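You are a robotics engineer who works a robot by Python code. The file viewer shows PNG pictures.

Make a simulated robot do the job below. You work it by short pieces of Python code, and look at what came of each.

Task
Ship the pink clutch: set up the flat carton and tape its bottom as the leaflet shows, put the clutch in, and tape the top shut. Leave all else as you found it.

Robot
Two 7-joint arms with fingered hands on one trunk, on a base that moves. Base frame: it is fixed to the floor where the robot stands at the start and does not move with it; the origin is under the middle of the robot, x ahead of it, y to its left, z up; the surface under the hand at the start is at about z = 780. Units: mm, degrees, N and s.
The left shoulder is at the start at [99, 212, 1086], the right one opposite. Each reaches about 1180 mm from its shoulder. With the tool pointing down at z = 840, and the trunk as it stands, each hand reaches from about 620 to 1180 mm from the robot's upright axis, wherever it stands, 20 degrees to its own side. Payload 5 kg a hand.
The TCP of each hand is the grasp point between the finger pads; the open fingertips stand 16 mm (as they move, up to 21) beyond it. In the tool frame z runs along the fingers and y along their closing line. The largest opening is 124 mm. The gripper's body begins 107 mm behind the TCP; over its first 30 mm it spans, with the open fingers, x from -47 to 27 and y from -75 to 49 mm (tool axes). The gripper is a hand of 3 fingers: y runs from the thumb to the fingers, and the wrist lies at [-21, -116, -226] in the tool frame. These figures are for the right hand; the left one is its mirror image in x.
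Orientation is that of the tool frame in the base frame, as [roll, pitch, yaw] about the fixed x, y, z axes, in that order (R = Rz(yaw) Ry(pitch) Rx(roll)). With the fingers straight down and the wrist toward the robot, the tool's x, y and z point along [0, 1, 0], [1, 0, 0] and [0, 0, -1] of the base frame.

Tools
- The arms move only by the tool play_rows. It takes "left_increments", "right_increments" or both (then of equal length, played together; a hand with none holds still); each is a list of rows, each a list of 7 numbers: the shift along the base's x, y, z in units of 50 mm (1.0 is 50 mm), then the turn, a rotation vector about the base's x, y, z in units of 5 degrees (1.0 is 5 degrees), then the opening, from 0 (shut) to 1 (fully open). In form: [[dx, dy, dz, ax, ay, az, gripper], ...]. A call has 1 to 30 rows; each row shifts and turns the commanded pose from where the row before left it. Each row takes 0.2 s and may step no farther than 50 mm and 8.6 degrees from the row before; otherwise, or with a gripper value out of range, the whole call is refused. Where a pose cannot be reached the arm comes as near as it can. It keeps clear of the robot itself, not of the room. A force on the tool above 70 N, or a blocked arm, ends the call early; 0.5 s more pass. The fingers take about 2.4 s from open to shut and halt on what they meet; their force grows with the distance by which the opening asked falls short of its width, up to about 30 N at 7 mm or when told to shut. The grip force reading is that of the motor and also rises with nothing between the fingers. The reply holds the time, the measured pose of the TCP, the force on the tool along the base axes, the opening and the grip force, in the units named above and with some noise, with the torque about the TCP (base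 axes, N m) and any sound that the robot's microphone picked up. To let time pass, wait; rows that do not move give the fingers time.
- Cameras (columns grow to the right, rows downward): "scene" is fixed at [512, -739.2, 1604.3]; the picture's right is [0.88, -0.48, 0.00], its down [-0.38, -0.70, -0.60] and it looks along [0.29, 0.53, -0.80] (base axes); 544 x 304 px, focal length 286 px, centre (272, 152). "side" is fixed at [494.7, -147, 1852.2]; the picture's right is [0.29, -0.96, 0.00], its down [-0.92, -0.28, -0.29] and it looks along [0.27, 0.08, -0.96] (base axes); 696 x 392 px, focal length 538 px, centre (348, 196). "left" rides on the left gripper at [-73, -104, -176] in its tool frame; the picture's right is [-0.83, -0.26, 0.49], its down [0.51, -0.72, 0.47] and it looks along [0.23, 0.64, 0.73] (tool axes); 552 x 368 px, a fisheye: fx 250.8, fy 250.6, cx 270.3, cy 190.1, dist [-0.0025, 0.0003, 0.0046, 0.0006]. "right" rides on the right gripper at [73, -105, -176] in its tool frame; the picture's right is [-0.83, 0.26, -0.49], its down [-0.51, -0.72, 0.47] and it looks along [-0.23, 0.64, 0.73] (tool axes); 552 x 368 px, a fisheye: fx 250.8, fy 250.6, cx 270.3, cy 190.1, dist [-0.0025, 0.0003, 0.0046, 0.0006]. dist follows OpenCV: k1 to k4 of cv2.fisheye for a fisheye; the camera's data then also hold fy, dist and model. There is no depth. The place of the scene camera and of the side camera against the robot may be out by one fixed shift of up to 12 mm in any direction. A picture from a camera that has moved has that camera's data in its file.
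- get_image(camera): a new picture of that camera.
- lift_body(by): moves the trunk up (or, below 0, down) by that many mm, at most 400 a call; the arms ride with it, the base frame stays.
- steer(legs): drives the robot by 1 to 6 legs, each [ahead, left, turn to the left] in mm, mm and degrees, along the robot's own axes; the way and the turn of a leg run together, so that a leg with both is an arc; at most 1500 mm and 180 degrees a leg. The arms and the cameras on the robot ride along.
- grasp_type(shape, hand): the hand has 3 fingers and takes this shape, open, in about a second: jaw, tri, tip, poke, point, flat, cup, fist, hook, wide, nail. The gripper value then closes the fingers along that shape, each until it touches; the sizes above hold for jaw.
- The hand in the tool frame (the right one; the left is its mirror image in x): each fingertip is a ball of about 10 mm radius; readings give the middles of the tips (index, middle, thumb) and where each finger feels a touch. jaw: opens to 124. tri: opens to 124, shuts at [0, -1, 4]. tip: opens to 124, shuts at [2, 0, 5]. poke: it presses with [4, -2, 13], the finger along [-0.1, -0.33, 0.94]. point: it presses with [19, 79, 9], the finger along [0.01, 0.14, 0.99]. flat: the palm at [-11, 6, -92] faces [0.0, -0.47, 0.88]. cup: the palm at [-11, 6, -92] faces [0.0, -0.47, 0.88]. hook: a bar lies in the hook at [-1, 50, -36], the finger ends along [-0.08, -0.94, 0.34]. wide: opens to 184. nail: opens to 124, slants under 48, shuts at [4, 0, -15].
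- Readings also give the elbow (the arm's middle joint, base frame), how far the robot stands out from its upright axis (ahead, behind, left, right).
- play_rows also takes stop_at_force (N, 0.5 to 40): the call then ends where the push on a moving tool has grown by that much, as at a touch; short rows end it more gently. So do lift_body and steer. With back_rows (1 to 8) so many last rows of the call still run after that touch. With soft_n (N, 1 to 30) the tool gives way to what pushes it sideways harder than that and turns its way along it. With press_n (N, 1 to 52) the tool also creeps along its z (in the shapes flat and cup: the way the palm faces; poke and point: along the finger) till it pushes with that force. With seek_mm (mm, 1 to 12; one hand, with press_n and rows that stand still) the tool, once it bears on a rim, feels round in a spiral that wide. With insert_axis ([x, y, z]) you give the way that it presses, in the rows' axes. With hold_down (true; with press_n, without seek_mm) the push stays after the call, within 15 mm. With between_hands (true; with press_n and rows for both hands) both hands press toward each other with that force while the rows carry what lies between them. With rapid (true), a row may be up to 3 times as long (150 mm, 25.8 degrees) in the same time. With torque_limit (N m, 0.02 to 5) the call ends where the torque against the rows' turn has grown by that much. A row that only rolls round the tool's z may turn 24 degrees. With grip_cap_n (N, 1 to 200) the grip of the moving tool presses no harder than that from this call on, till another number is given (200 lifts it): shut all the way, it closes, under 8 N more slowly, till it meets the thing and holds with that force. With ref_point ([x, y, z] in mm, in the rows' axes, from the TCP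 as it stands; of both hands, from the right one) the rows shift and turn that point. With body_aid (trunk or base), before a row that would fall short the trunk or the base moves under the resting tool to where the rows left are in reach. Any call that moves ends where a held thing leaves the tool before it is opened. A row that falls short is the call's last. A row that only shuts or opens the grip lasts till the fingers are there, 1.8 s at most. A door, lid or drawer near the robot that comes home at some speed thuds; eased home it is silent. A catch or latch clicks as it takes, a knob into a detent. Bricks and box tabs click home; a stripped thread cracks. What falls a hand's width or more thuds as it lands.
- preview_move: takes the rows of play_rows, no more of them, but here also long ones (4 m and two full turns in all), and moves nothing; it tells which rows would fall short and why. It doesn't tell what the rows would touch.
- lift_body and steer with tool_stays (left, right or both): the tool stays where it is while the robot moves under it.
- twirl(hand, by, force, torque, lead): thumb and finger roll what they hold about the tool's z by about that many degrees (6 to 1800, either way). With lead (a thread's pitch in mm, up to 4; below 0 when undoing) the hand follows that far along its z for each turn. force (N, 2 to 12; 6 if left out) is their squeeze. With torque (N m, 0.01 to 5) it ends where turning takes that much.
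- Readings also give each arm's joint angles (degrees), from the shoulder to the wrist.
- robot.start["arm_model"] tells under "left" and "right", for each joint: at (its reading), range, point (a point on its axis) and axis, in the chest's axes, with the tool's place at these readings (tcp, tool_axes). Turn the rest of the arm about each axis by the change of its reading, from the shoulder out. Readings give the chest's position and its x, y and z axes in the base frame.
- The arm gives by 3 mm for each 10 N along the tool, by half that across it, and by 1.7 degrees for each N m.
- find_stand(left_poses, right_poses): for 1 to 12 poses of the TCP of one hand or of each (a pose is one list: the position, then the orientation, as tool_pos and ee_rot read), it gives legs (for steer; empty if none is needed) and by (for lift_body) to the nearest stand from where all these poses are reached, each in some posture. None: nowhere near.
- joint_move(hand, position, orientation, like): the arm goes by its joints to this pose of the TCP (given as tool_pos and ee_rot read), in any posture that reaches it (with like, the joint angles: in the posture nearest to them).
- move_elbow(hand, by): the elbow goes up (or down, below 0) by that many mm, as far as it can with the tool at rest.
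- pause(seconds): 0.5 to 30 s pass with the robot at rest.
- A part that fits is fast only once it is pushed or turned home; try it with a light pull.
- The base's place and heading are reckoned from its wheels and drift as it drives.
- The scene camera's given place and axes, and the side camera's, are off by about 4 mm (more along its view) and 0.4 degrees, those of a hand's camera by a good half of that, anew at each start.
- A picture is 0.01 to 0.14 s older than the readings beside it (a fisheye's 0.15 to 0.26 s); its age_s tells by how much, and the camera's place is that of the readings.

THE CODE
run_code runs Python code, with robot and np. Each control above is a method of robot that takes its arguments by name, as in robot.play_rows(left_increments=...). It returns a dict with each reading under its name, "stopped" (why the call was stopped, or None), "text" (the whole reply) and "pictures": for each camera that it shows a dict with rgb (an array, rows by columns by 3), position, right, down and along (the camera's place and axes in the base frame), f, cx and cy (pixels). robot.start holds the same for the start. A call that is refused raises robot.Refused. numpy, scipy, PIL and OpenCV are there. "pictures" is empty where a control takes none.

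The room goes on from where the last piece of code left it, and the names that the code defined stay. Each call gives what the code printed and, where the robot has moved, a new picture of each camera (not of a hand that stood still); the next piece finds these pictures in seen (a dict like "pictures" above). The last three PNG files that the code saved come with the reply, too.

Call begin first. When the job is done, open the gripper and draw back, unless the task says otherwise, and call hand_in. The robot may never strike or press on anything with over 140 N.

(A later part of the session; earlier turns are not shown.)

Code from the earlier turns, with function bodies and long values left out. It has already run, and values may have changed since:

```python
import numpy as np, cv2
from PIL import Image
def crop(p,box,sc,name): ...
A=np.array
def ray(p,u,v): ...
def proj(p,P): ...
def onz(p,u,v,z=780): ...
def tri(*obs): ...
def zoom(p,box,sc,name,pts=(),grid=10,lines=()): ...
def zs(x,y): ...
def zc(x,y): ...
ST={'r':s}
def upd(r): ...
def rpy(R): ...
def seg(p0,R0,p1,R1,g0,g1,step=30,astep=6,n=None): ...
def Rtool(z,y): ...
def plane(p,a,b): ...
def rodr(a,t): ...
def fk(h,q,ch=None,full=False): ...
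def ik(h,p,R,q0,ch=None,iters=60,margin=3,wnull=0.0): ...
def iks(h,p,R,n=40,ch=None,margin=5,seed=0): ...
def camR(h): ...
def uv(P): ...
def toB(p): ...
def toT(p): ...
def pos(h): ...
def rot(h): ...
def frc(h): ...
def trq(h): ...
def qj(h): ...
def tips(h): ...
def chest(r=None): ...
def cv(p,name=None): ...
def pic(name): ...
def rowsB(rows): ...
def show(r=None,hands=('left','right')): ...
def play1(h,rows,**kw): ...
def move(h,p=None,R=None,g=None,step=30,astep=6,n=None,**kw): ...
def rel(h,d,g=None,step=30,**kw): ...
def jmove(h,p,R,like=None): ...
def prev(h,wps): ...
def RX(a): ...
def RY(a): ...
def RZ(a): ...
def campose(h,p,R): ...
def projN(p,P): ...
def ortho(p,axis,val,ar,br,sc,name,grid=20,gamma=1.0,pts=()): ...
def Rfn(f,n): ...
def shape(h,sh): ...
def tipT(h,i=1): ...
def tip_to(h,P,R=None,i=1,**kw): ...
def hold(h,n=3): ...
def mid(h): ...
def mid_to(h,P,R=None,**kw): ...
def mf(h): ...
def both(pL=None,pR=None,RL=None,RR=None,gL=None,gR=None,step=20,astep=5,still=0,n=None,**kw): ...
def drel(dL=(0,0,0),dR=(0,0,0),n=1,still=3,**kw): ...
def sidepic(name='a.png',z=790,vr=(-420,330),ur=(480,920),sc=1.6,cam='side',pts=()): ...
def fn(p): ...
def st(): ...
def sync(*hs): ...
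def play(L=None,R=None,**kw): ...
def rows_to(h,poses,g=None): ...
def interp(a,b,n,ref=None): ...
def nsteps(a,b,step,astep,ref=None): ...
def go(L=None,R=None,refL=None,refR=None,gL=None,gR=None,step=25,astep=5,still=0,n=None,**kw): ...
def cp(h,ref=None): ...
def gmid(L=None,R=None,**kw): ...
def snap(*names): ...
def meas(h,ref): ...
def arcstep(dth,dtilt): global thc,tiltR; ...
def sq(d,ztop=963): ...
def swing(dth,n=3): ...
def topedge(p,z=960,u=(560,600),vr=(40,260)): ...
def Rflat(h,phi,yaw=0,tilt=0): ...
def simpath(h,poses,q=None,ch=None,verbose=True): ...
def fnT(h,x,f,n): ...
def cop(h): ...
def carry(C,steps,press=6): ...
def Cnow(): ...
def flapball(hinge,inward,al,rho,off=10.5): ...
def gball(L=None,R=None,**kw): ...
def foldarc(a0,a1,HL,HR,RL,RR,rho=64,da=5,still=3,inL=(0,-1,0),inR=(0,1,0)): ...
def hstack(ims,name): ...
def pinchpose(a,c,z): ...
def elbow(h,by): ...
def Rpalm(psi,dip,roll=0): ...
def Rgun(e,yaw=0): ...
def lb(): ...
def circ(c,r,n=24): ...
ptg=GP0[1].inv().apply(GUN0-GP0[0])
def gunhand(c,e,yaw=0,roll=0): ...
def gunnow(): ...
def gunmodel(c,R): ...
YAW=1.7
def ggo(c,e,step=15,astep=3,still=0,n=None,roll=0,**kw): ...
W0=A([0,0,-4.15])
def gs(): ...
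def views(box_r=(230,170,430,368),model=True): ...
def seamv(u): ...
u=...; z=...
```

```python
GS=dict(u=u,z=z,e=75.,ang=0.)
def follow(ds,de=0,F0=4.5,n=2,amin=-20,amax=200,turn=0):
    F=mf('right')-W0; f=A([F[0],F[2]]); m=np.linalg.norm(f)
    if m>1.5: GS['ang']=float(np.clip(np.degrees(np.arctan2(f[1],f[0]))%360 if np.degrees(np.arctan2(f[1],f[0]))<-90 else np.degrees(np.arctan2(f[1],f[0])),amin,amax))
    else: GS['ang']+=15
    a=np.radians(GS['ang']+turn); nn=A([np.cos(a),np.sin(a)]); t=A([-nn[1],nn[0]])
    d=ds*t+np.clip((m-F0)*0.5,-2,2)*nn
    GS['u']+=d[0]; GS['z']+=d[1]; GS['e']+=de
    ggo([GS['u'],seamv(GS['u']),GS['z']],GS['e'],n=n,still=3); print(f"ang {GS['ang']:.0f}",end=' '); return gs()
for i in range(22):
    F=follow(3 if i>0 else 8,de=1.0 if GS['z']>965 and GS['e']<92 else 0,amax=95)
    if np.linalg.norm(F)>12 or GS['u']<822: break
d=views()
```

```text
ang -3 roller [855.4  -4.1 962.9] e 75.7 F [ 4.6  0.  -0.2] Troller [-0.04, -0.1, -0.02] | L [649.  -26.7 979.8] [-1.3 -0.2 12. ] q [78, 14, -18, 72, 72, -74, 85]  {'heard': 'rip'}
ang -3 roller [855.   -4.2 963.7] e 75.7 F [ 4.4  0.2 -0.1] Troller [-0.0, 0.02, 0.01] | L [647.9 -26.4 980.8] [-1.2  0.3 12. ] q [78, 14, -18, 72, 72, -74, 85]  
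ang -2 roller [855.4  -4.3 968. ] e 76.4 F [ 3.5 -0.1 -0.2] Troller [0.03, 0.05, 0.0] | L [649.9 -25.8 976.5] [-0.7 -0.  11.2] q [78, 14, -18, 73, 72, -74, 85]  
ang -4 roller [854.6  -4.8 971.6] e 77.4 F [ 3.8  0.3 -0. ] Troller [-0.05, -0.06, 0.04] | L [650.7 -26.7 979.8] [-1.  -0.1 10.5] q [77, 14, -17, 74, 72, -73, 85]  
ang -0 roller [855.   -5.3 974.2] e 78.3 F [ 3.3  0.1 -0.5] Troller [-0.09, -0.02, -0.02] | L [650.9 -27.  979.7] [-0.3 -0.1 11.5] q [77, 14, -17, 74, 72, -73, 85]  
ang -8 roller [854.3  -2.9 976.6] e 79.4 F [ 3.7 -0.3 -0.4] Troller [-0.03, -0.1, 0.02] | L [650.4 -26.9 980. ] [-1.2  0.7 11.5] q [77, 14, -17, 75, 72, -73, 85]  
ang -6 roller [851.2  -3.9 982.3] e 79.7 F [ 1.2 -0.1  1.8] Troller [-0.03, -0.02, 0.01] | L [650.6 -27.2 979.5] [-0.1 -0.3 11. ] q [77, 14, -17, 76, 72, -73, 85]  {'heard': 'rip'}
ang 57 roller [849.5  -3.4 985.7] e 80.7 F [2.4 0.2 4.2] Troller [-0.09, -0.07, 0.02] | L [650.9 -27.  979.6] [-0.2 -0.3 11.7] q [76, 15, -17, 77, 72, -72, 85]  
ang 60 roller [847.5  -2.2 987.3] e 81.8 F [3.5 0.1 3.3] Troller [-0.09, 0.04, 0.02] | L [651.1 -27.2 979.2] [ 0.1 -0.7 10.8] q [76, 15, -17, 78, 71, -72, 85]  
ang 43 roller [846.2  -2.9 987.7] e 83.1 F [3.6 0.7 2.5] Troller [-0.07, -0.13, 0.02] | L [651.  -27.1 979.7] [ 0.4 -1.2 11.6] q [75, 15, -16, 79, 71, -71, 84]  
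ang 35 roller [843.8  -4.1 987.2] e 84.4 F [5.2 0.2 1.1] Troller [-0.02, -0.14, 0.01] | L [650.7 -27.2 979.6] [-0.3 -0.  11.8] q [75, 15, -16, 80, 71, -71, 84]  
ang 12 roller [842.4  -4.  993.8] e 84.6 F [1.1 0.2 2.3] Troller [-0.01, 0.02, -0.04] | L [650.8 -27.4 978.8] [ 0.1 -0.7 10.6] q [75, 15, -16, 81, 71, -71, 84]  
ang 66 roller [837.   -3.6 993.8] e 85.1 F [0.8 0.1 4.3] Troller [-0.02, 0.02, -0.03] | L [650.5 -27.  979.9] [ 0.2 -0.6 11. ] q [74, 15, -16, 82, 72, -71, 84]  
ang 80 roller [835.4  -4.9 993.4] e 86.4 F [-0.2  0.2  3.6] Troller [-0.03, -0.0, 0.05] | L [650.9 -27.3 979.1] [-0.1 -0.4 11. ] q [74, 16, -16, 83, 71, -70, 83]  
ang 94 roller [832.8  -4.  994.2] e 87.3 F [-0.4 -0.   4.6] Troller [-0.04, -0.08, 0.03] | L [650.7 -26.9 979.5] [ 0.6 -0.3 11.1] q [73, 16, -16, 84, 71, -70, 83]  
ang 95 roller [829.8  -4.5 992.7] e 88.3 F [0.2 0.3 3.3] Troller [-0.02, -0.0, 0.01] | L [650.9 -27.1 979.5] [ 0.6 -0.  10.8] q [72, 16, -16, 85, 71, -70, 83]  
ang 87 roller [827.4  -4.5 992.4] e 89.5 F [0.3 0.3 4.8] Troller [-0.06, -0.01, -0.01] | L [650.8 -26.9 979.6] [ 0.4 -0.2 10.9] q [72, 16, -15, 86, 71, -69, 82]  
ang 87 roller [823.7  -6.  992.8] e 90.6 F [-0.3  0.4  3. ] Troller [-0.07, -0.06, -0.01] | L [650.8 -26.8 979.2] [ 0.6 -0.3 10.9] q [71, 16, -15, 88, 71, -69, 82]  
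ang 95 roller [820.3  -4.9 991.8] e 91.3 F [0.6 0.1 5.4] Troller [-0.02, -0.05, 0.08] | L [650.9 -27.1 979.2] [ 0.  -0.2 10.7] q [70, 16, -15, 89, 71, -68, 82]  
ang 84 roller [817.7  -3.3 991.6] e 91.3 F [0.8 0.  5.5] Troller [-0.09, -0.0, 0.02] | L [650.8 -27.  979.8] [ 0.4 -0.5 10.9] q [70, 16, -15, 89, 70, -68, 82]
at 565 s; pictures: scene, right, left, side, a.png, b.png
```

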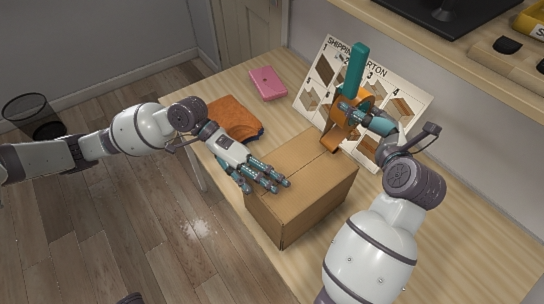

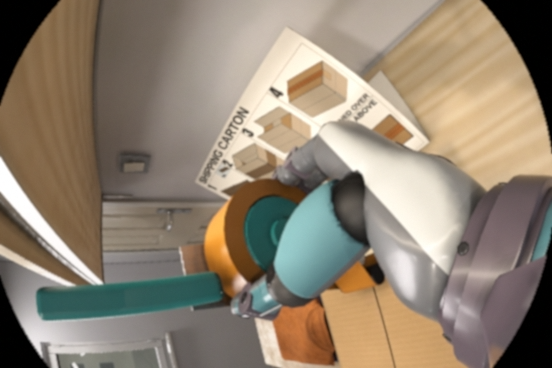

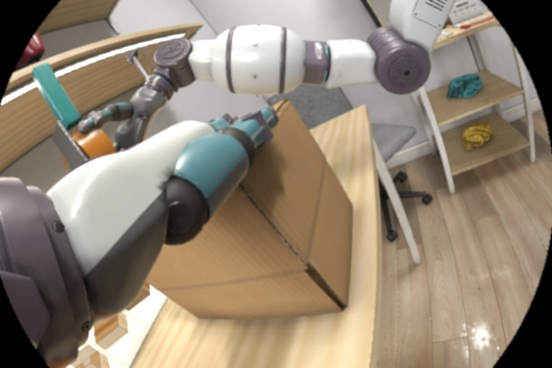

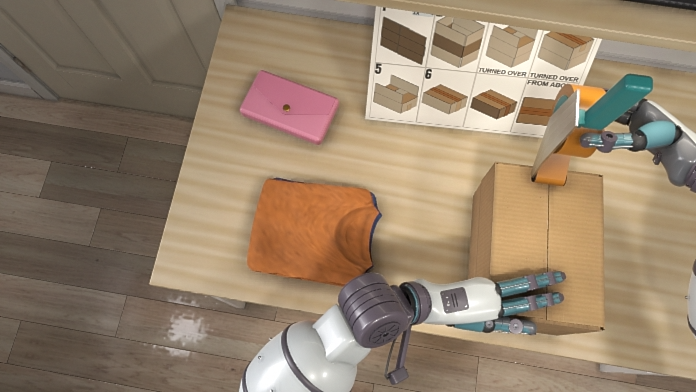

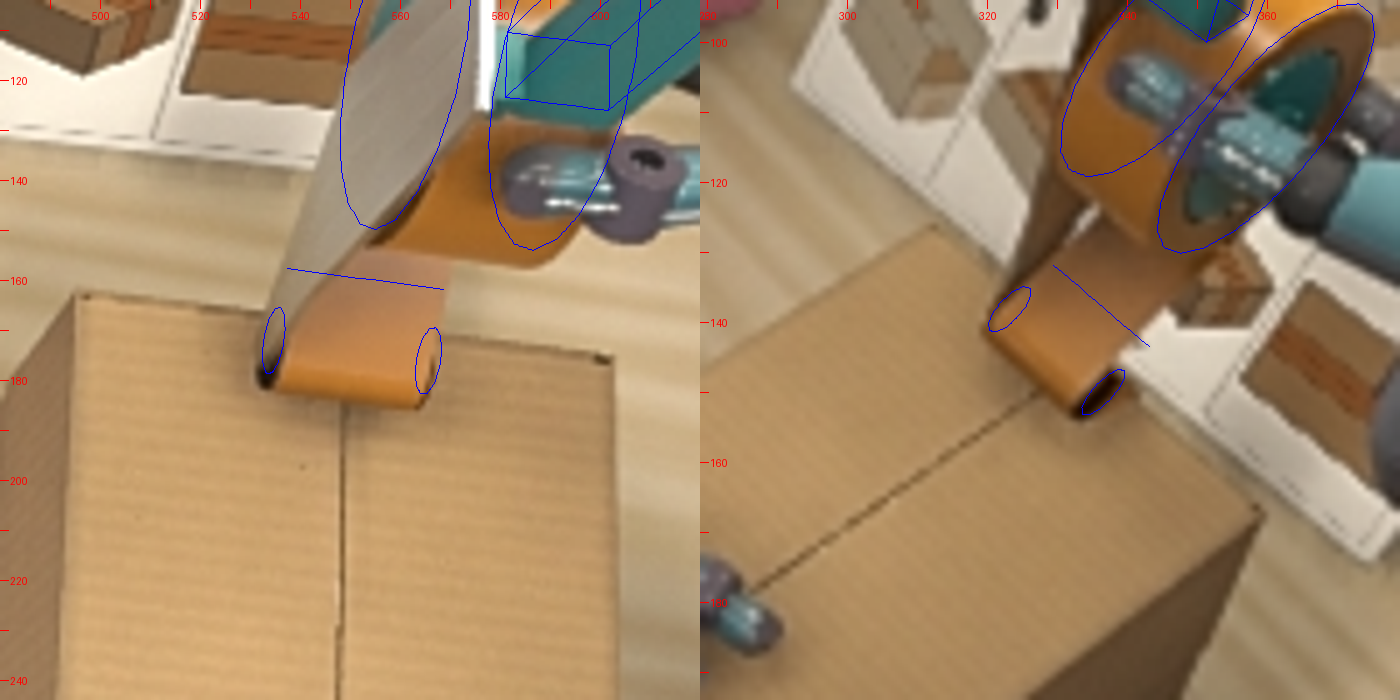

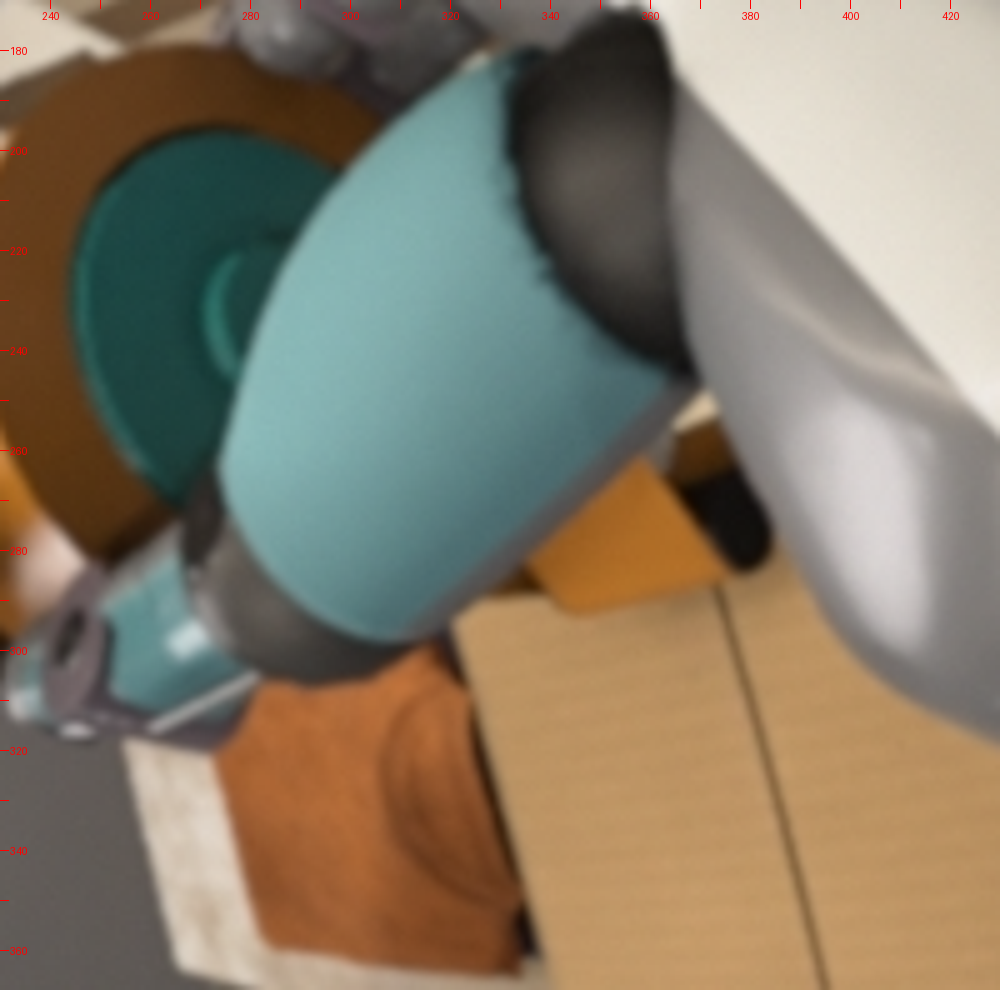

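```python
def top_step(ds,de=0,F0=5.,n=3):
    F=mf('right')-W0
    GS['z']+=np.clip((F[2]-F0)*0.4,-1.5,1.5); GS['u']-=ds; GS['e']+=de
    ggo([GS['u'],seamv(GS['u']),GS['z']],GS['e'],n=n,still=3); return gs()
for i in range(3): top_step(15,de=4)
d=views()
```

```text
roller [802.8  -5.6 992.1] e 95.6 F [-0.1 -0.3  4.6] Troller [0.03, -0.11, -0.03] | L [650.9 -27.5 979.3] [ 0.4 -0.9 10.9] q [67, 17, -14, 94, 70, -66, 81]  {'heard': 'rip'}
roller [786.1  -6.  992.1] e 99.3 F [0.4 0.1 4.5] Troller [-0.06, -0.03, 0.04] | L [650.8 -27.  979.8] [ 0.3 -0.9 10.7] q [65, 18, -14, 98, 70, -65, 79]  {'heard': 'rip'}
roller [771.4  -6.7 992.5] e 103.3 F [ 0.3 -0.   5.3] Troller [-0.05, -0.05, -0.01] | L [649.  -26.8 982. ] [-0.1 -0.1 11.9] q [62, 18, -13, 102, 69, -63, 77]
at 569 s; pictures: scene, right, side, a.png, b.png
```

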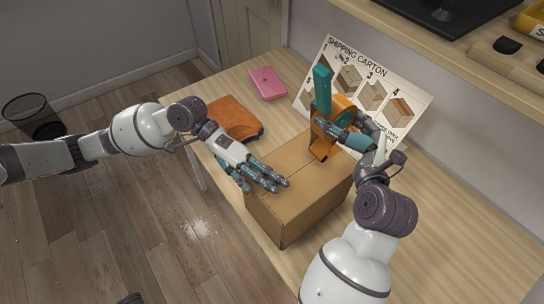

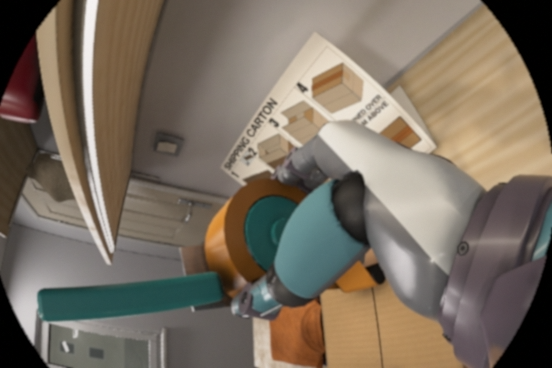

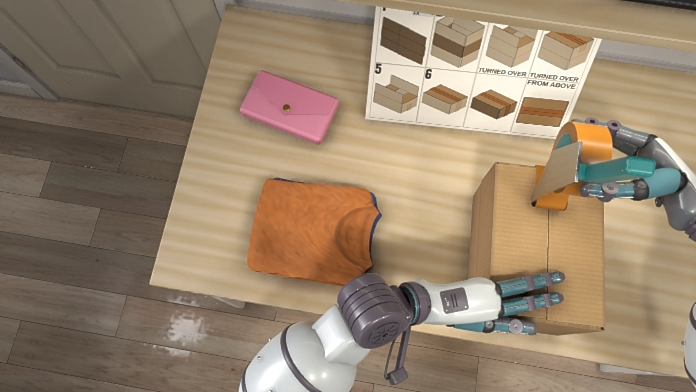

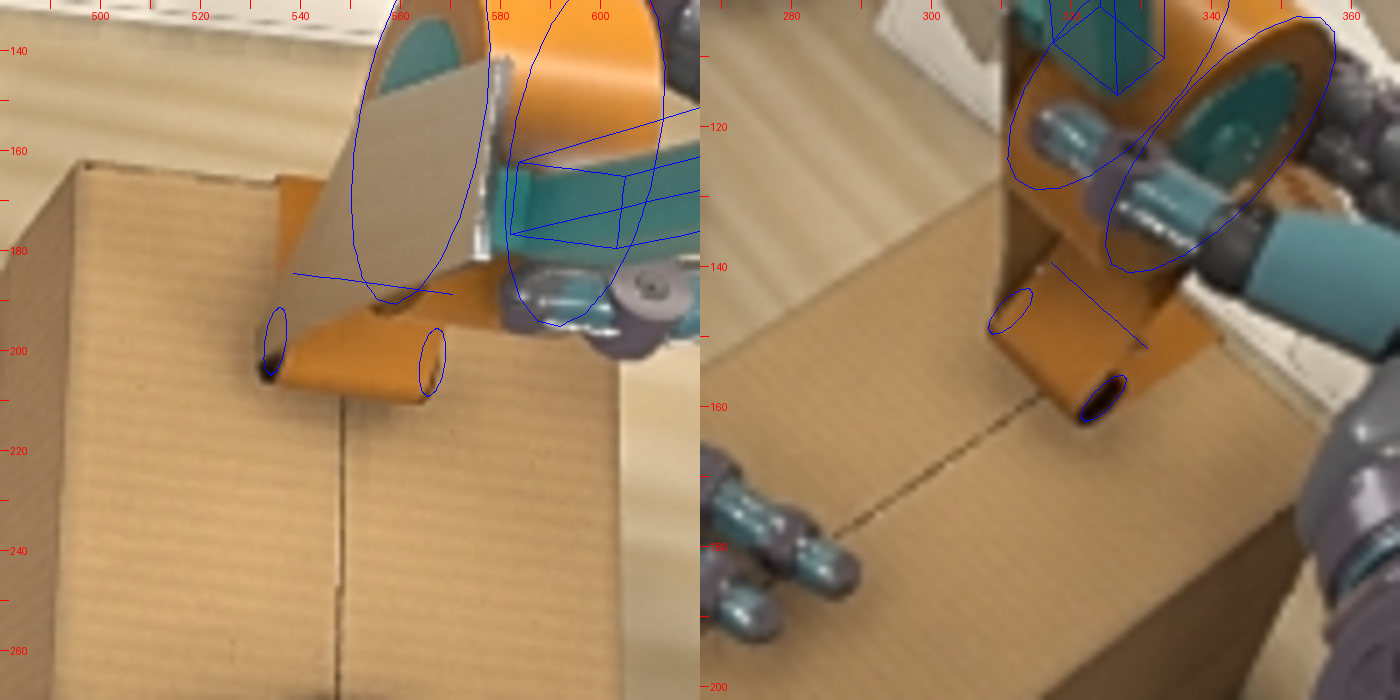

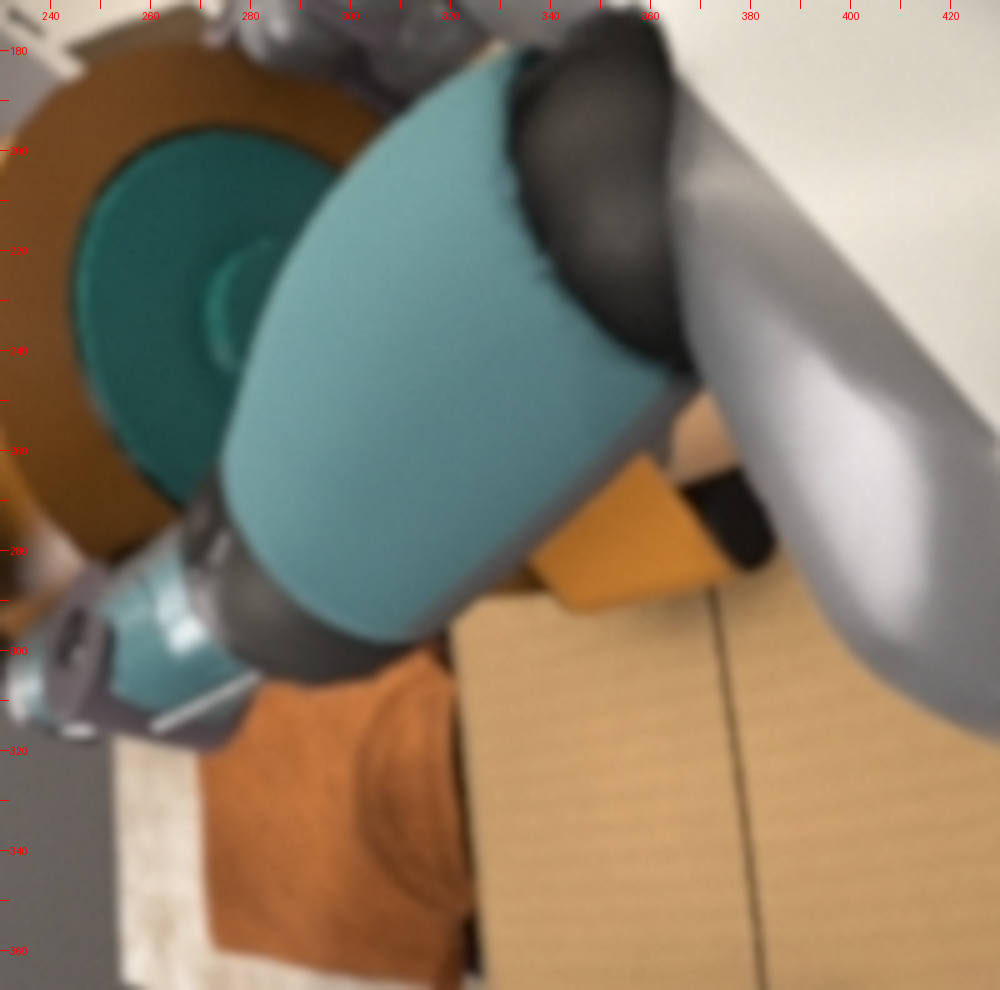

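```python
for i in range(5): top_step(15.5,de=1)
d=views(); show()
```

```text
roller [756.1  -6.6 992.7] e 104.5 F [ 0.2 -0.5  6.6] Troller [-0.06, -0.11, -0.0] | L [650.7 -27.  976.3] [-0.6  1.1  7.6] q [60, 19, -12, 106, 69, -62, 77]  {'heard': 'rip'}
roller [741.   -6.5 992.1] e 105.6 F [ 0.8 -0.1  6.5] Troller [-0.01, -0.07, 0.0] | L [649.2 -27.6 979.4] [-0.2  0.1 10. ] q [58, 19, -12, 108, 69, -62, 78]  {'heard': 'rip'}
roller [724.3  -8.1 992.6] e 106.4 F [ 0.3 -0.   4.6] Troller [-0.03, -0.1, 0.0] | L [649.  -27.3 980.2] [-0.7  0.1 10.7] q [56, 20, -11, 111, 68, -62, 78]  {'heard': 'rip'}
roller [710.2  -7.9 992.5] e 107.5 F [ 0.  -0.2  3. ] Troller [0.01, -0.06, 0.01] | L [649.2 -27.4 979.7] [-0.6 -0.1 10.7] q [55, 20, -11, 114, 68, -61, 78]  
roller [694.7  -7.7 992.6] e 108.6 F [ 0.1 -0.2  2.5] Troller [0.01, 0.02, -0.0] | L [649.2 -27.7 980.2] [-0.4 -0.6 11. ] q [53, 20, -10, 117, 68, -60, 78]  {'heard': 'rip'}
t 576.8 stopped: None
  left [597.   66.  902.9] z [0.16, -0.41, -0.9] y [0.32, -0.84, 0.44] F [-0.1  0.8 11. ] T [-1.07, -0.48, -0.05] gap 119.3 gf 0.0 q [45, 39, -21, 123, 78, -61, -30] elb [214, 501, 877]
  right [ 717.8  -13.  1110.5] z [-0.03, 1.0, 0.0] y [0.96, 0.03, -0.28] F [-0.3 -0.3 -1. ] T [-0.0, 0.06, 0.0] gap 103.3 gf 30.3 q [53, 20, -10, 117, 68, -60, 78] elb [295, -372, 835]
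    left_mean force : [-0.31, -0.64, 11.03]
    left_touch : [[-16.1, 115.4, -23.2], [14.5, 126.4, -16.5], None]
    right_mean force : [0.13, -0.17, -1.66]
    right_touch : [[7.6, 50.2, -18.9], [-14.0, 53.0, 4.4], [-1.7, -52.8, 0.0]]
    heard : rip
at 577 s; pictures: scene, right, left, side, a.png, b.png
```

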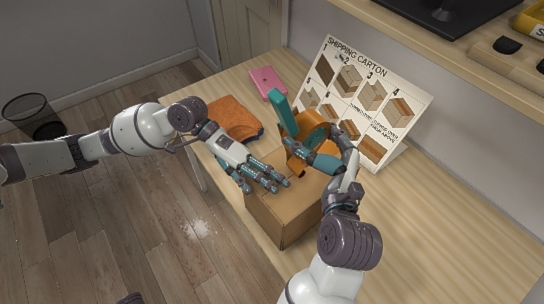

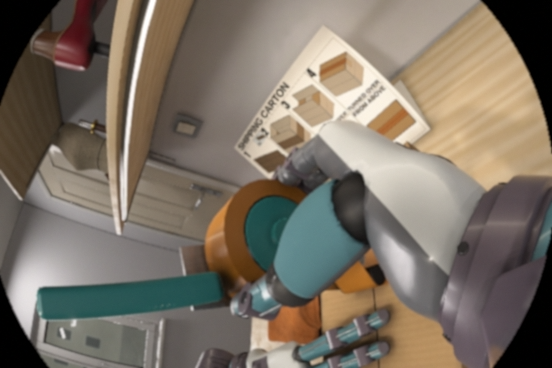

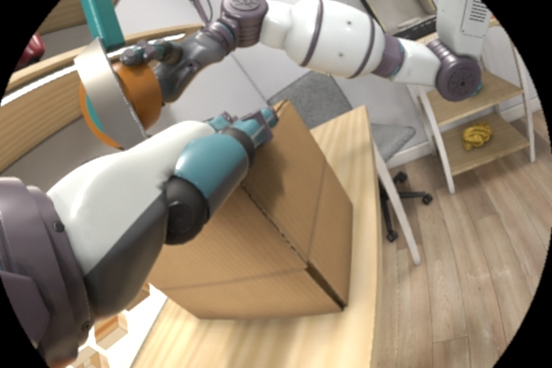

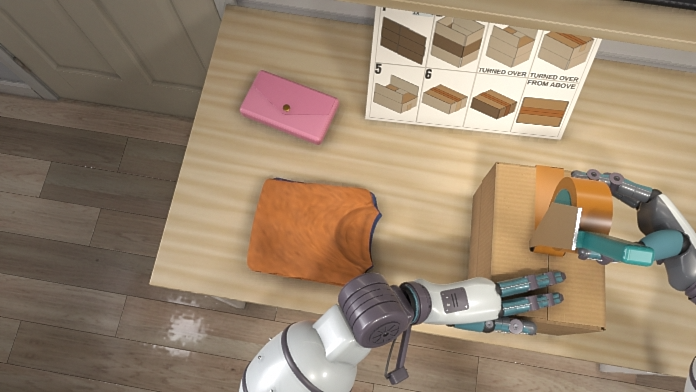

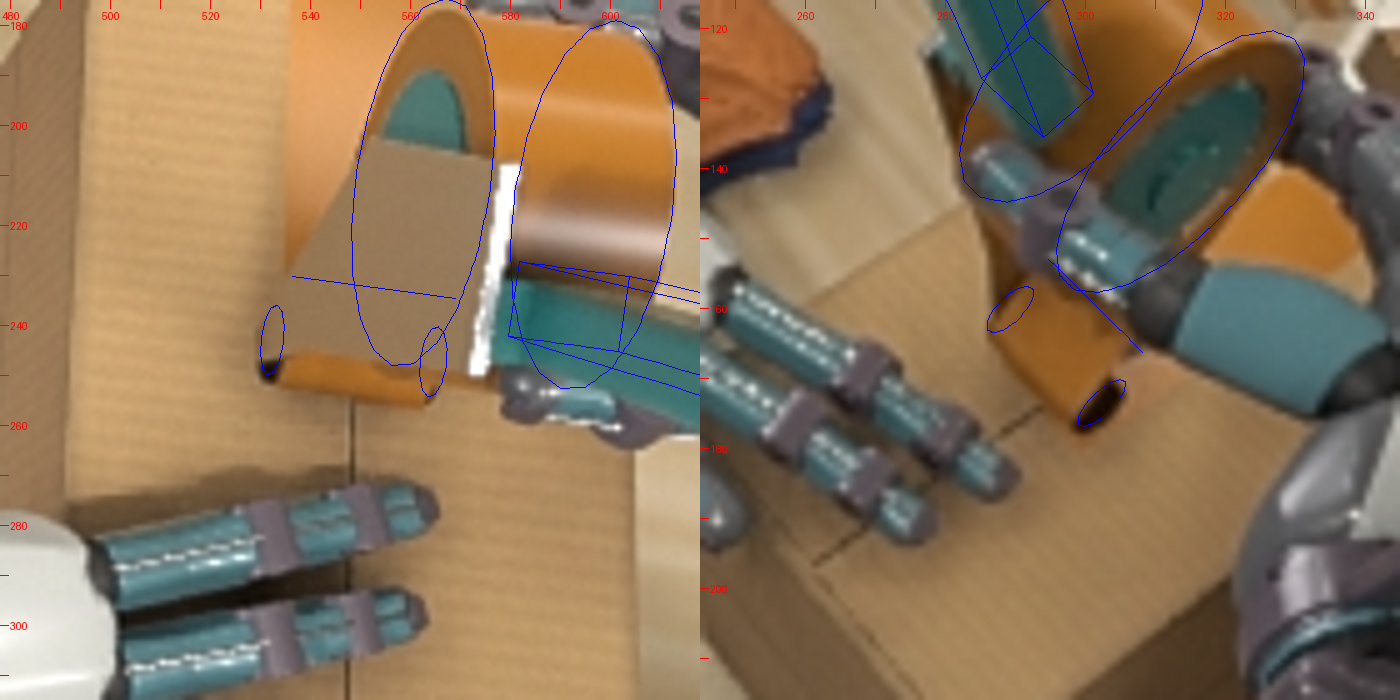

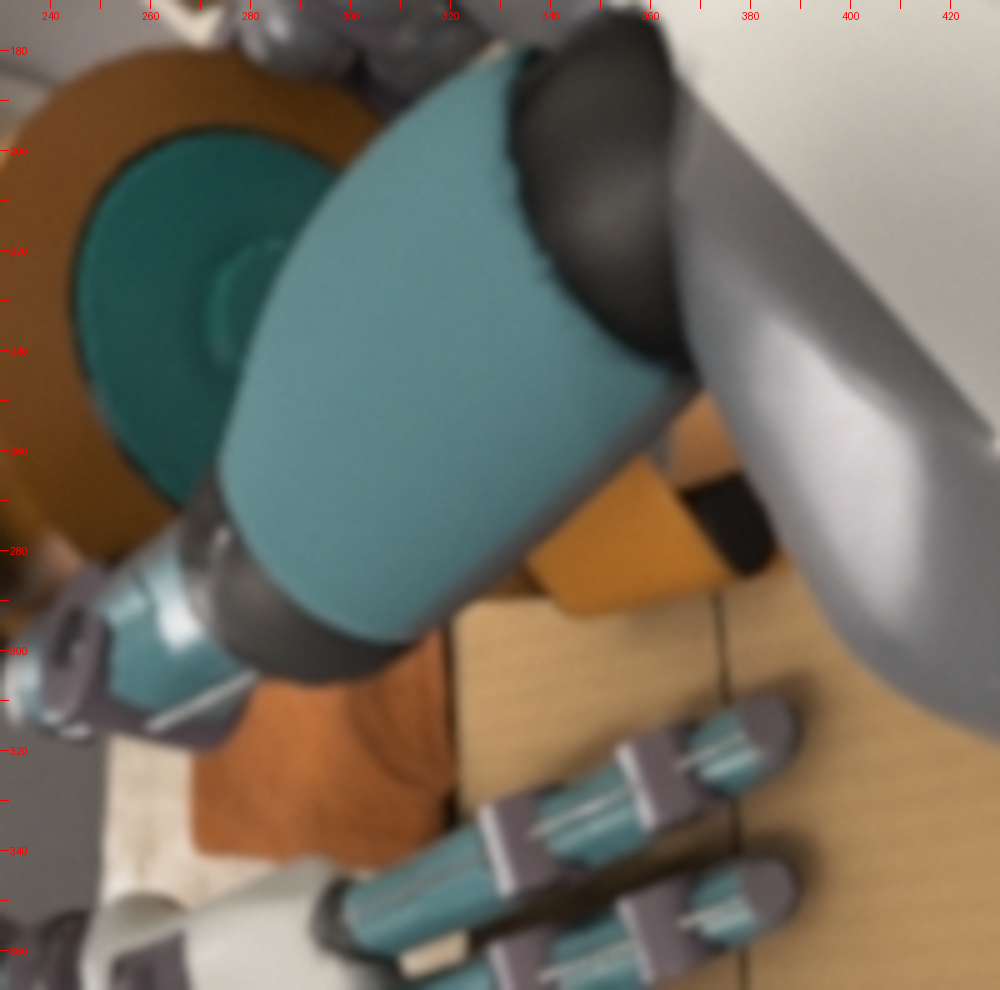

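```python
top_step(0); top_step(0)
for i in range(5):
    drel([0,0,3.5],[0,0,0]); gs()
    if (mf('right')-W0)[2]>12: break
```

```text
roller [694.2  -7.6 992.4] e 108.6 F [ 0.5 -0.3  5.2] Troller [-0.04, -0.02, -0.0] | L [649.  -27.4 979.7] [-0.4  0.2 10.5] q [53, 20, -10, 117, 68, -60, 78]  
roller [694.1  -7.7 992.4] e 108.5 F [-0.1 -0.3  5.1] Troller [-0.06, -0.06, -0.04] | L [648.9 -27.7 979.8] [-0.4  0.4 10.7] q [53, 20, -10, 117, 68, -60, 78]  
roller [694.3  -7.7 992.3] e 108.5 F [ 0.  -0.5  5.5] Troller [-0.07, -0.01, -0.01] | L [650.9 -26.3 980.5] [-1.   0.3  8.2] q [53, 20, -10, 117, 68, -60, 78]  
roller [694.3  -7.8 992.3] e 108.5 F [-0.5 -0.3  5.7] Troller [-0.02, -0.03, 0.0] | L [650.  -27.3 981.3] [-1.1  0.3  4.5] q [53, 20, -10, 117, 68, -61, 79]  
roller [694.4  -8.  992.4] e 108.4 F [-0.8 -0.3  6.2] Troller [-0.05, -0.08, -0.02] | L [650.5 -27.7 980.8] [-0.5  0.2  1.2] q [53, 20, -10, 117, 68, -61, 79]  
roller [694.5  -7.9 992.4] e 108.4 F [-0.7 -0.   6.8] Troller [-0.04, -0.04, 0.03] | L [651.  -28.6 983.9] [ 0.1 -0.3 -0.5] q [53, 20, -10, 117, 68, -61, 79]  
roller [694.5  -7.9 992.3] e 108.4 F [-0.6  0.2  6.7] Troller [-0.09, -0.03, -0.03] | L [651.1 -28.7 988.4] [ 0.3 -0.1  0.2] q [53, 20, -10, 117, 68, -61, 79]
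at 585 s; pictures: scene, left, side
```

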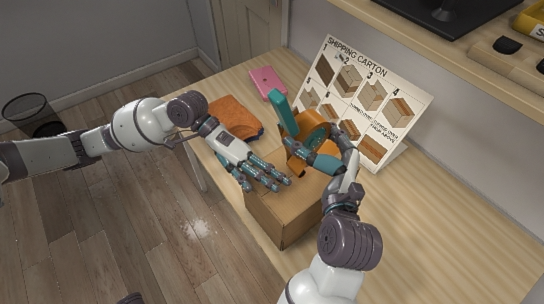

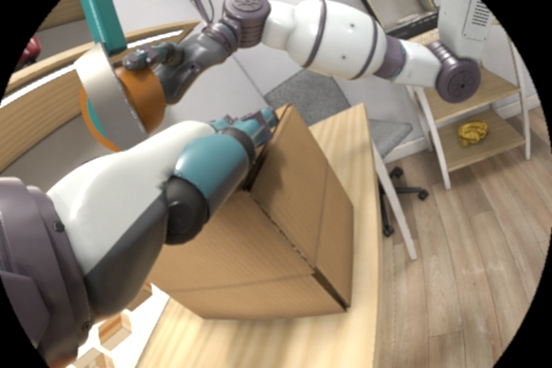

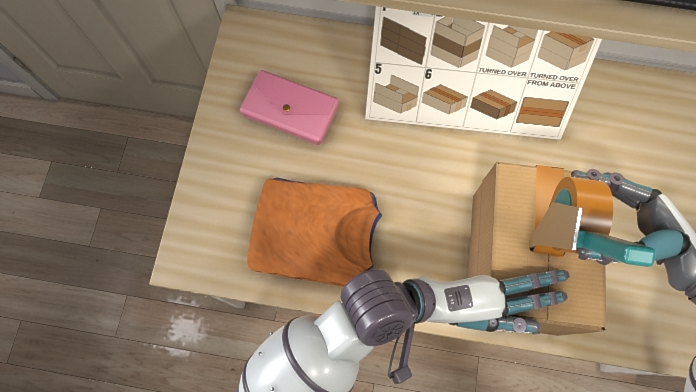

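```python
gball(L=([655,50,995],Rpalm(21,10))); gball(L=([700,52,988],None),still=2)
for i in range(14):
    drel([0,0,-1.5],[0,0,0])
    if mf('left')[2]>8: break
st(); gs()
for i in range(6): top_step(15,de=4.5)
d=views(); show()
```

```text
L [700.7  57.4 978.7] F[-0.6 -0.2  8.6] tip[ 15.  105.7 -83.9] tch [-17.  92. -75.] [ 14. 105. -77.] - | R [ 837.9  -32.  1059. ] F[0.4 0.2 1.4] tip[-14.6  56.  -22.6] tch [ 10.  36. -40.] [-14.  49. -20.] [ -2. -47.  25.] 
roller [694.2  -7.6 992.4] e 108.5 F [0.4 0.2 5.6] Troller [-0.1, -0.0, 0.02] | L [700.7  57.4 978.7] [-0.6 -0.2  8.6] q [53, 20, -10, 117, 68, -60, 78]  
roller [681.  -10.4 992.4] e 113.4 F [0.6 0.2 9. ] Troller [-0.1, -0.02, -0.02] | L [700.2  57.2 979.5] [-0.5 -0.5  8.9] q [50, 21, -10, 120, 68, -58, 75]  {'heard': 'rip'}
roller [666.2 -11.3 991.9] e 117.8 F [-0.1  0.   3.7] Troller [-0.06, -0.06, -0.01] | L [700.5  57.8 979.6] [-0.7  0.2  9. ] q [47, 21, -9, 123, 68, -55, 72]  
roller [648.7 -10.6 992. ] e 122.0 F [-0.3  0.2  2.8] Troller [-0.09, -0.15, 0.01] | L [701.7  58.1 979.3] [-0.7 -0.3  9.2] q [43, 22, -8, 126, 69, -52, 68]  {'heard': 'rip'}
roller [636.4  -9.8 992.2] e 127.2 F [ 0.1 -0.1  5.3] Troller [-0.03, -0.12, -0.01] | L [700.3  58.2 977.8] [-1.   0.6  8.6] q [40, 22, -8, 129, 70, -49, 62]  {'heard': 'rip'}
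roller [621.8 -12.5 991.2] e 131.3 F [0.3 0.  3.4] Troller [-0.06, -0.15, -0.03] | L [700.7  58.3 978.2] [-0.2 -0.5  9. ] q [37, 22, -7, 131, 72, -46, 57]  
roller [605.1 -12.2 990.8] e 136.0 F [-0.2 -0.   5.6] Troller [-0.06, -0.13, 0.03] | L [700.4  57.9 978.2] [-0.3 -0.6  8.8] q [33, 23, -7, 134, 75, -43, 50]  {'heard': 'rip'}
t 608.4 stopped: None
  left [645.3 158.9 913.1] z [0.13, -0.31, -0.94] y [0.34, -0.88, 0.34] F [-0.1 -0.5  8.5] T [-0.89, -0.47, -0.04] gap 119.0 gf 0.0 q [51, 44, -18, 115, 86, -68, -35] elb [240, 540, 919]
  right [ 571.3  -18.6 1106. ] z [-0.03, 1.0, -0.0] y [0.98, 0.03, 0.19] F [-0.  -0.1  2.2] T [-0.03, -0.29, 0.03] gap 103.8 gf 29.6 q [33, 23, -7, 134, 75, -43, 50] elb [149, -390, 793]
    left_mean force : [-0.2, -0.62, 8.83]
    left_touch : [[-15.8, 116.5, -21.6], [14.7, 128.9, -16.9], None]
    right_mean force : [-0.22, -0.04, 1.44]
    right_touch : [[8.5, 50.4, -17.6], [-14.2, 53.6, 6.1], [-2.1, -53.5, -0.4]]
    heard : rip
at 608 s; pictures: scene, right, left, side, a.png, b.png
```

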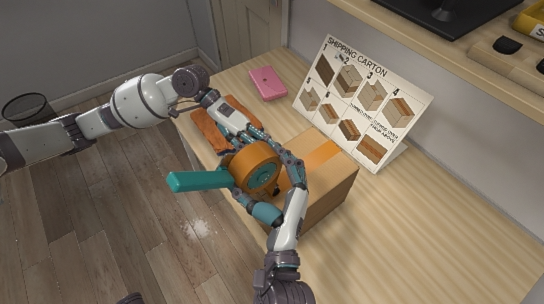

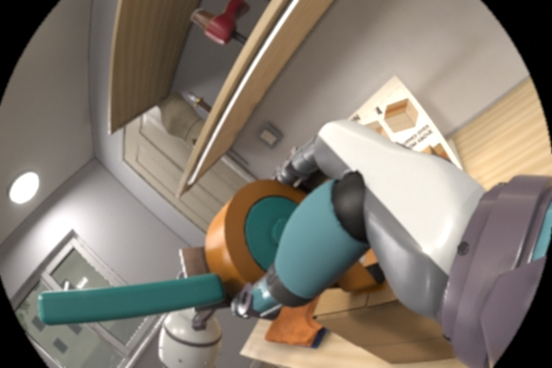

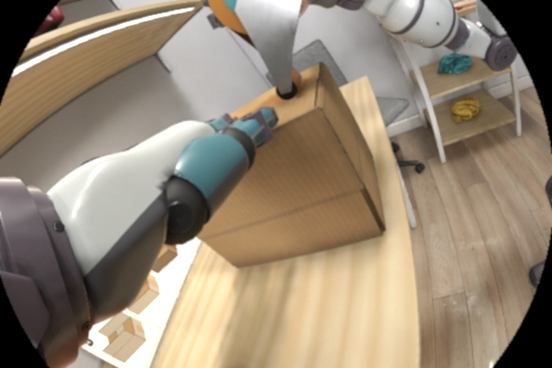

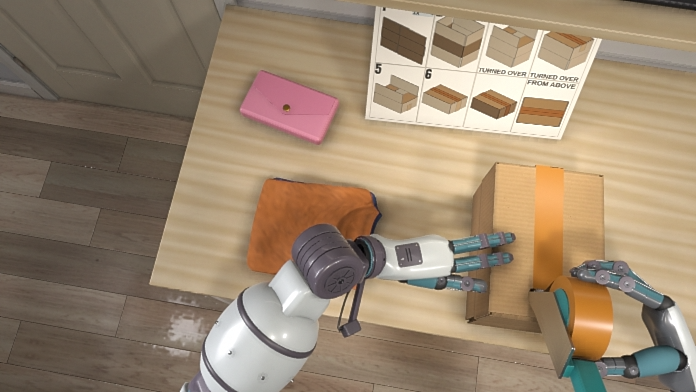

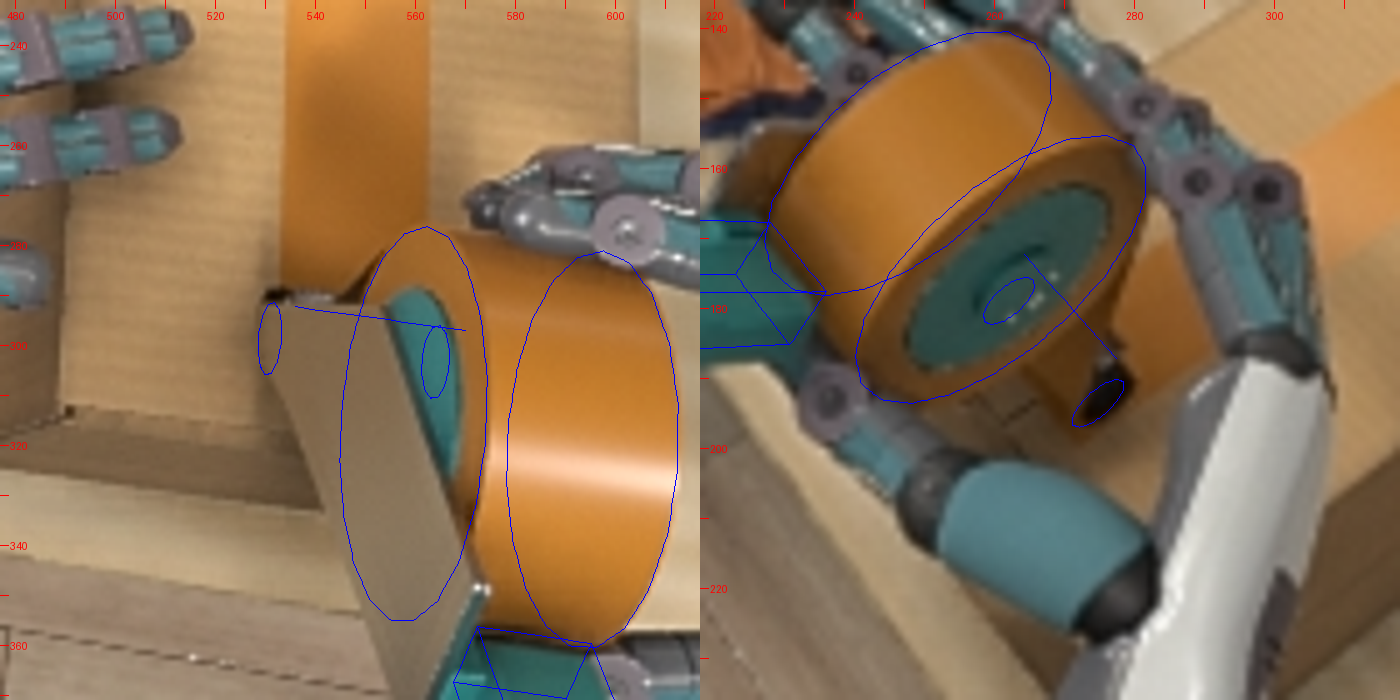

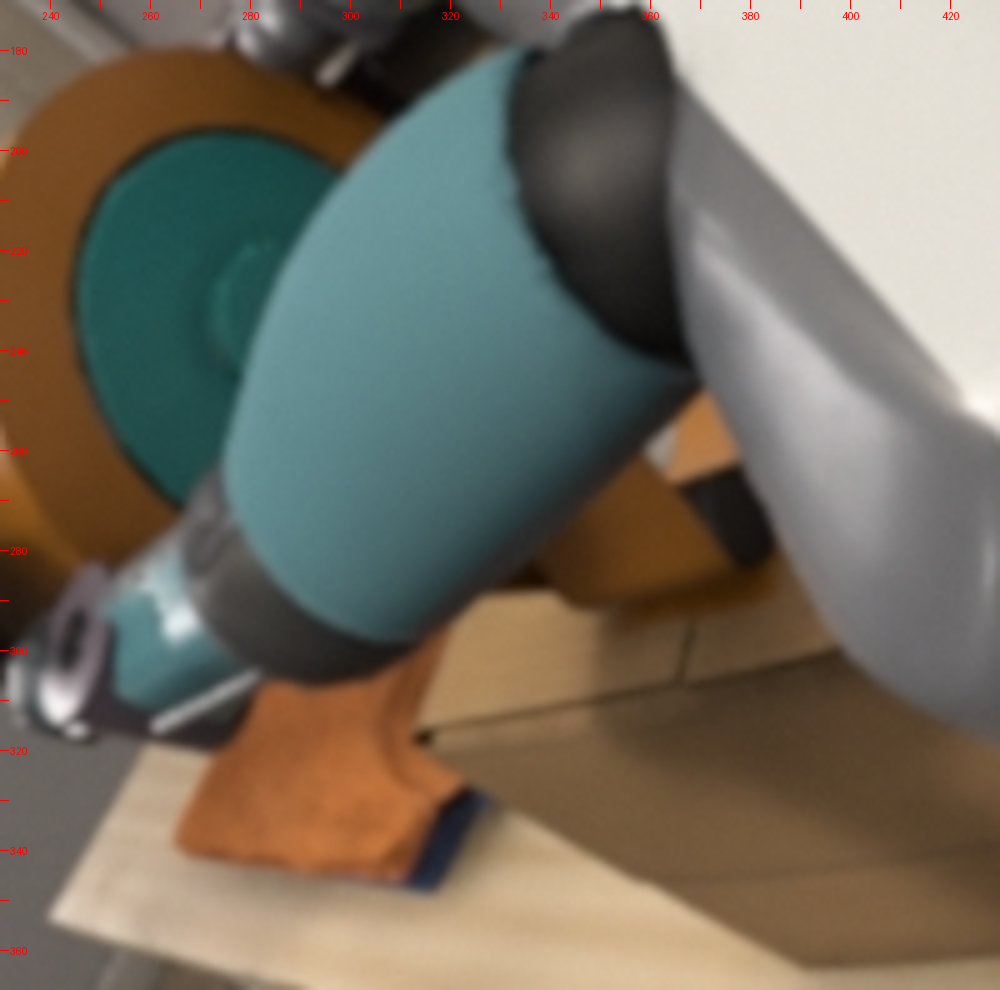

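```python
for i in range(4): top_step(6,de=4.5)
GS['ang']=90
for i in range(24):
    F=follow(3,de=0.3,amin=80,amax=185,turn=8)
    if np.linalg.norm(F)>12 or GS['z']<958: break
d=views(); print(GS)
```

```text
roller [598.3 -12.5 990.9] e 140.2 F [-0.   0.   3.6] Troller [-0.07, -0.1, 0.01] | L [700.6  58.4 978.5] [-0.7  0.1  9.2] q [31, 23, -6, 134, 78, -40, 43]  
roller [593.3 -12.6 989. ] e 144.9 F [-0.1 -0.   3.3] Troller [-0.07, -0.04, -0.0] | L [700.9  58.4 978.4] [ 0.  -0.3  9.2] q [28, 23, -6, 135, 83, -38, 34]  
roller [587.  -12.7 989.3] e 149.2 F [-0.  -0.4  4.4] Troller [-0.07, -0.11, -0.0] | L [700.6  58.3 978.4] [-0.7 -0.1  9.6] q [26, 22, -6, 135, 88, -37, 24]  {'heard': 'rip'}
roller [580.7 -14.  988.5] e 153.3 F [ 0.3 -0.3  3. ] Troller [-0.03, -0.03, 0.04] | L [700.4  58.4 978.5] [-1.1  0.2  9.2] q [24, 21, -5, 135, 93, -37, 15]  
ang 85 roller [578.7 -12.8 989.2] e 154.2 F [0.1 0.  4.7] Troller [-0.12, -0.08, -0.01] | L [700.4  58.3 978.3] [-0.6  0.3  9.1] q [23, 21, -5, 136, 94, -37, 14]  
ang 89 roller [574.4 -12.9 989.2] e 154.2 F [ 0.4 -0.1  5.2] Troller [-0.07, -0.06, 0.04] | L [700.9  57.9 978.1] [-0.1 -1.   9. ] q [23, 21, -5, 136, 94, -37, 14]  
ang 86 roller [572.6 -14.3 989.2] e 154.7 F [0.2 0.3 4.7] Troller [-0.11, -0.09, 0.01] | L [701.   58.7 978.3] [-0.4  0.6  9.1] q [22, 21, -4, 136, 95, -37, 12]  
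ang 87 roller [568.8 -13.1 988.8] e 155.2 F [-1.1 -0.3  4.7] Troller [-0.11, -0.06, 0.03] | L [700.6  58.5 978.2] [-0.5  0.1  8.9] q [22, 21, -4, 136, 96, -37, 11]  
ang 104 roller [564.5 -12.9 985.8] e 154.4 F [-3.1 -0.1  1.9] Troller [-0.04, -0.02, -0.03] | L [700.7  58.7 978.6] [-0.3  0.5  8.9] q [21, 21, -4, 137, 95, -37, 12]  
ang 149 roller [563.1 -12.8 981.9] e 154.7 F [-4.7 -0.3  5.2] Troller [-0.09, -0.02, -0.01] | L [701.9  57.6 978.8] [-0.3 -0.4  9.2] q [21, 21, -4, 137, 96, -37, 11]  
ang 132 roller [561.4 -12.5 982.4] e 155.4 F [-3.3  0.1  3.8] Troller [-0.05, -0.03, -0.01] | L [702.5  57.6 978.4] [ 0.3 -0.1  9. ] q [20, 20, -4, 137, 97, -38, 9]  
ang 131 roller [558.5 -13.3 981.6] e 155.8 F [-2.9 -0.1  5.6] Troller [-0.09, -0.17, -0.03] | L [702.3  57.6 978.3] [ 0.2 -0.3  8.8] q [20, 20, -4, 137, 98, -38, 8]  
ang 118 roller [556.9 -14.5 978. ] e 155.9 F [-1.3 -0.   0.6] Troller [-0.06, -0.1, -0.02] | L [702.5  57.7 978.1] [ 0.2 -0.2  9.5] q [19, 20, -4, 137, 98, -38, 7]  
ang 133 roller [555.1 -15.  974.7] e 155.9 F [-1.6  0.1  0.8] Troller [-0.0, -0.01, -0.06] | L [700.6  56.9 979. ] [-0.2 -0.6  9.2] q [18, 20, -4, 137, 98, -38, 6]  
ang 153 roller [555.1 -13.8 971.5] e 156.2 F [-2.9 -0.4 -0.1] Troller [-0.02, -0.03, -0.02] | L [700.6  57.5 979.2] [-0.4  0.5  9.1] q [18, 20, -3, 136, 99, -38, 4]  
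ang 182 roller [557.1 -14.8 969.3] e 156.3 F [-4.2 -0.7  0.2] Troller [0.02, -0.05, 0.01] | L [700.7  57.4 978.9] [ 0.3 -0.5  9.1] q [18, 19, -3, 136, 100, -39, 4]  {'heard': 'rip'}
ang 178 roller [556.5 -13.8 964.8] e 156.3 F [-3.5 -0.3  0. ] Troller [0.02, -0.02, -0.02] | L [701.1  57.4 979.6] [ 0.3 -0.   9.3] q [18, 19, -3, 136, 100, -39, 3]  
ang 180 roller [556.7 -13.1 960.8] e 156.8 F [-4.3 -0.1  0.5] Troller [0.0, -0.01, -0.01] | L [701.3  58.2 979.3] [ 1.  -0.3  8.7] q [18, 19, -3, 135, 101, -39, 1]  
ang 174 roller [556.1 -13.  958.1] e 156.8 F [-4.4 -0.2  0.3] Troller [-0.06, 0.08, 0.01] | L [701.5  58.4 979.4] [0.9 0.5 9.2] q [17, 18, -3, 135, 102, -40, 0]  
ang 176 roller [556.8 -12.7 956.4] e 157.4 F [-5.7 -0.5  0.6] Troller [0.03, -0.13, 0.06] | L [701.9  58.4 979.6] [ 1.9 -0.5  9.6] q [17, 18, -3, 135, 102, -40, -1]  {'heard': 'rip'}
ang 174 roller [558.3 -12.8 953.7] e 157.7 F [-3.5 -0.4 -0. ] Troller [-0.06, -0.02, 0.05] | L [701.9  58.4 979.6] [ 2.1 -0.6  9. ] q [17, 18, -3, 134, 103, -40, -2]  
{'u': np.float64(561.5546682806086), 'z': np.float64(955.7124175411192), 'e': 159.1000000000002, 'ang': 174.1606216607422}
at 637 s; pictures: scene, right, side, a.png, b.png
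```

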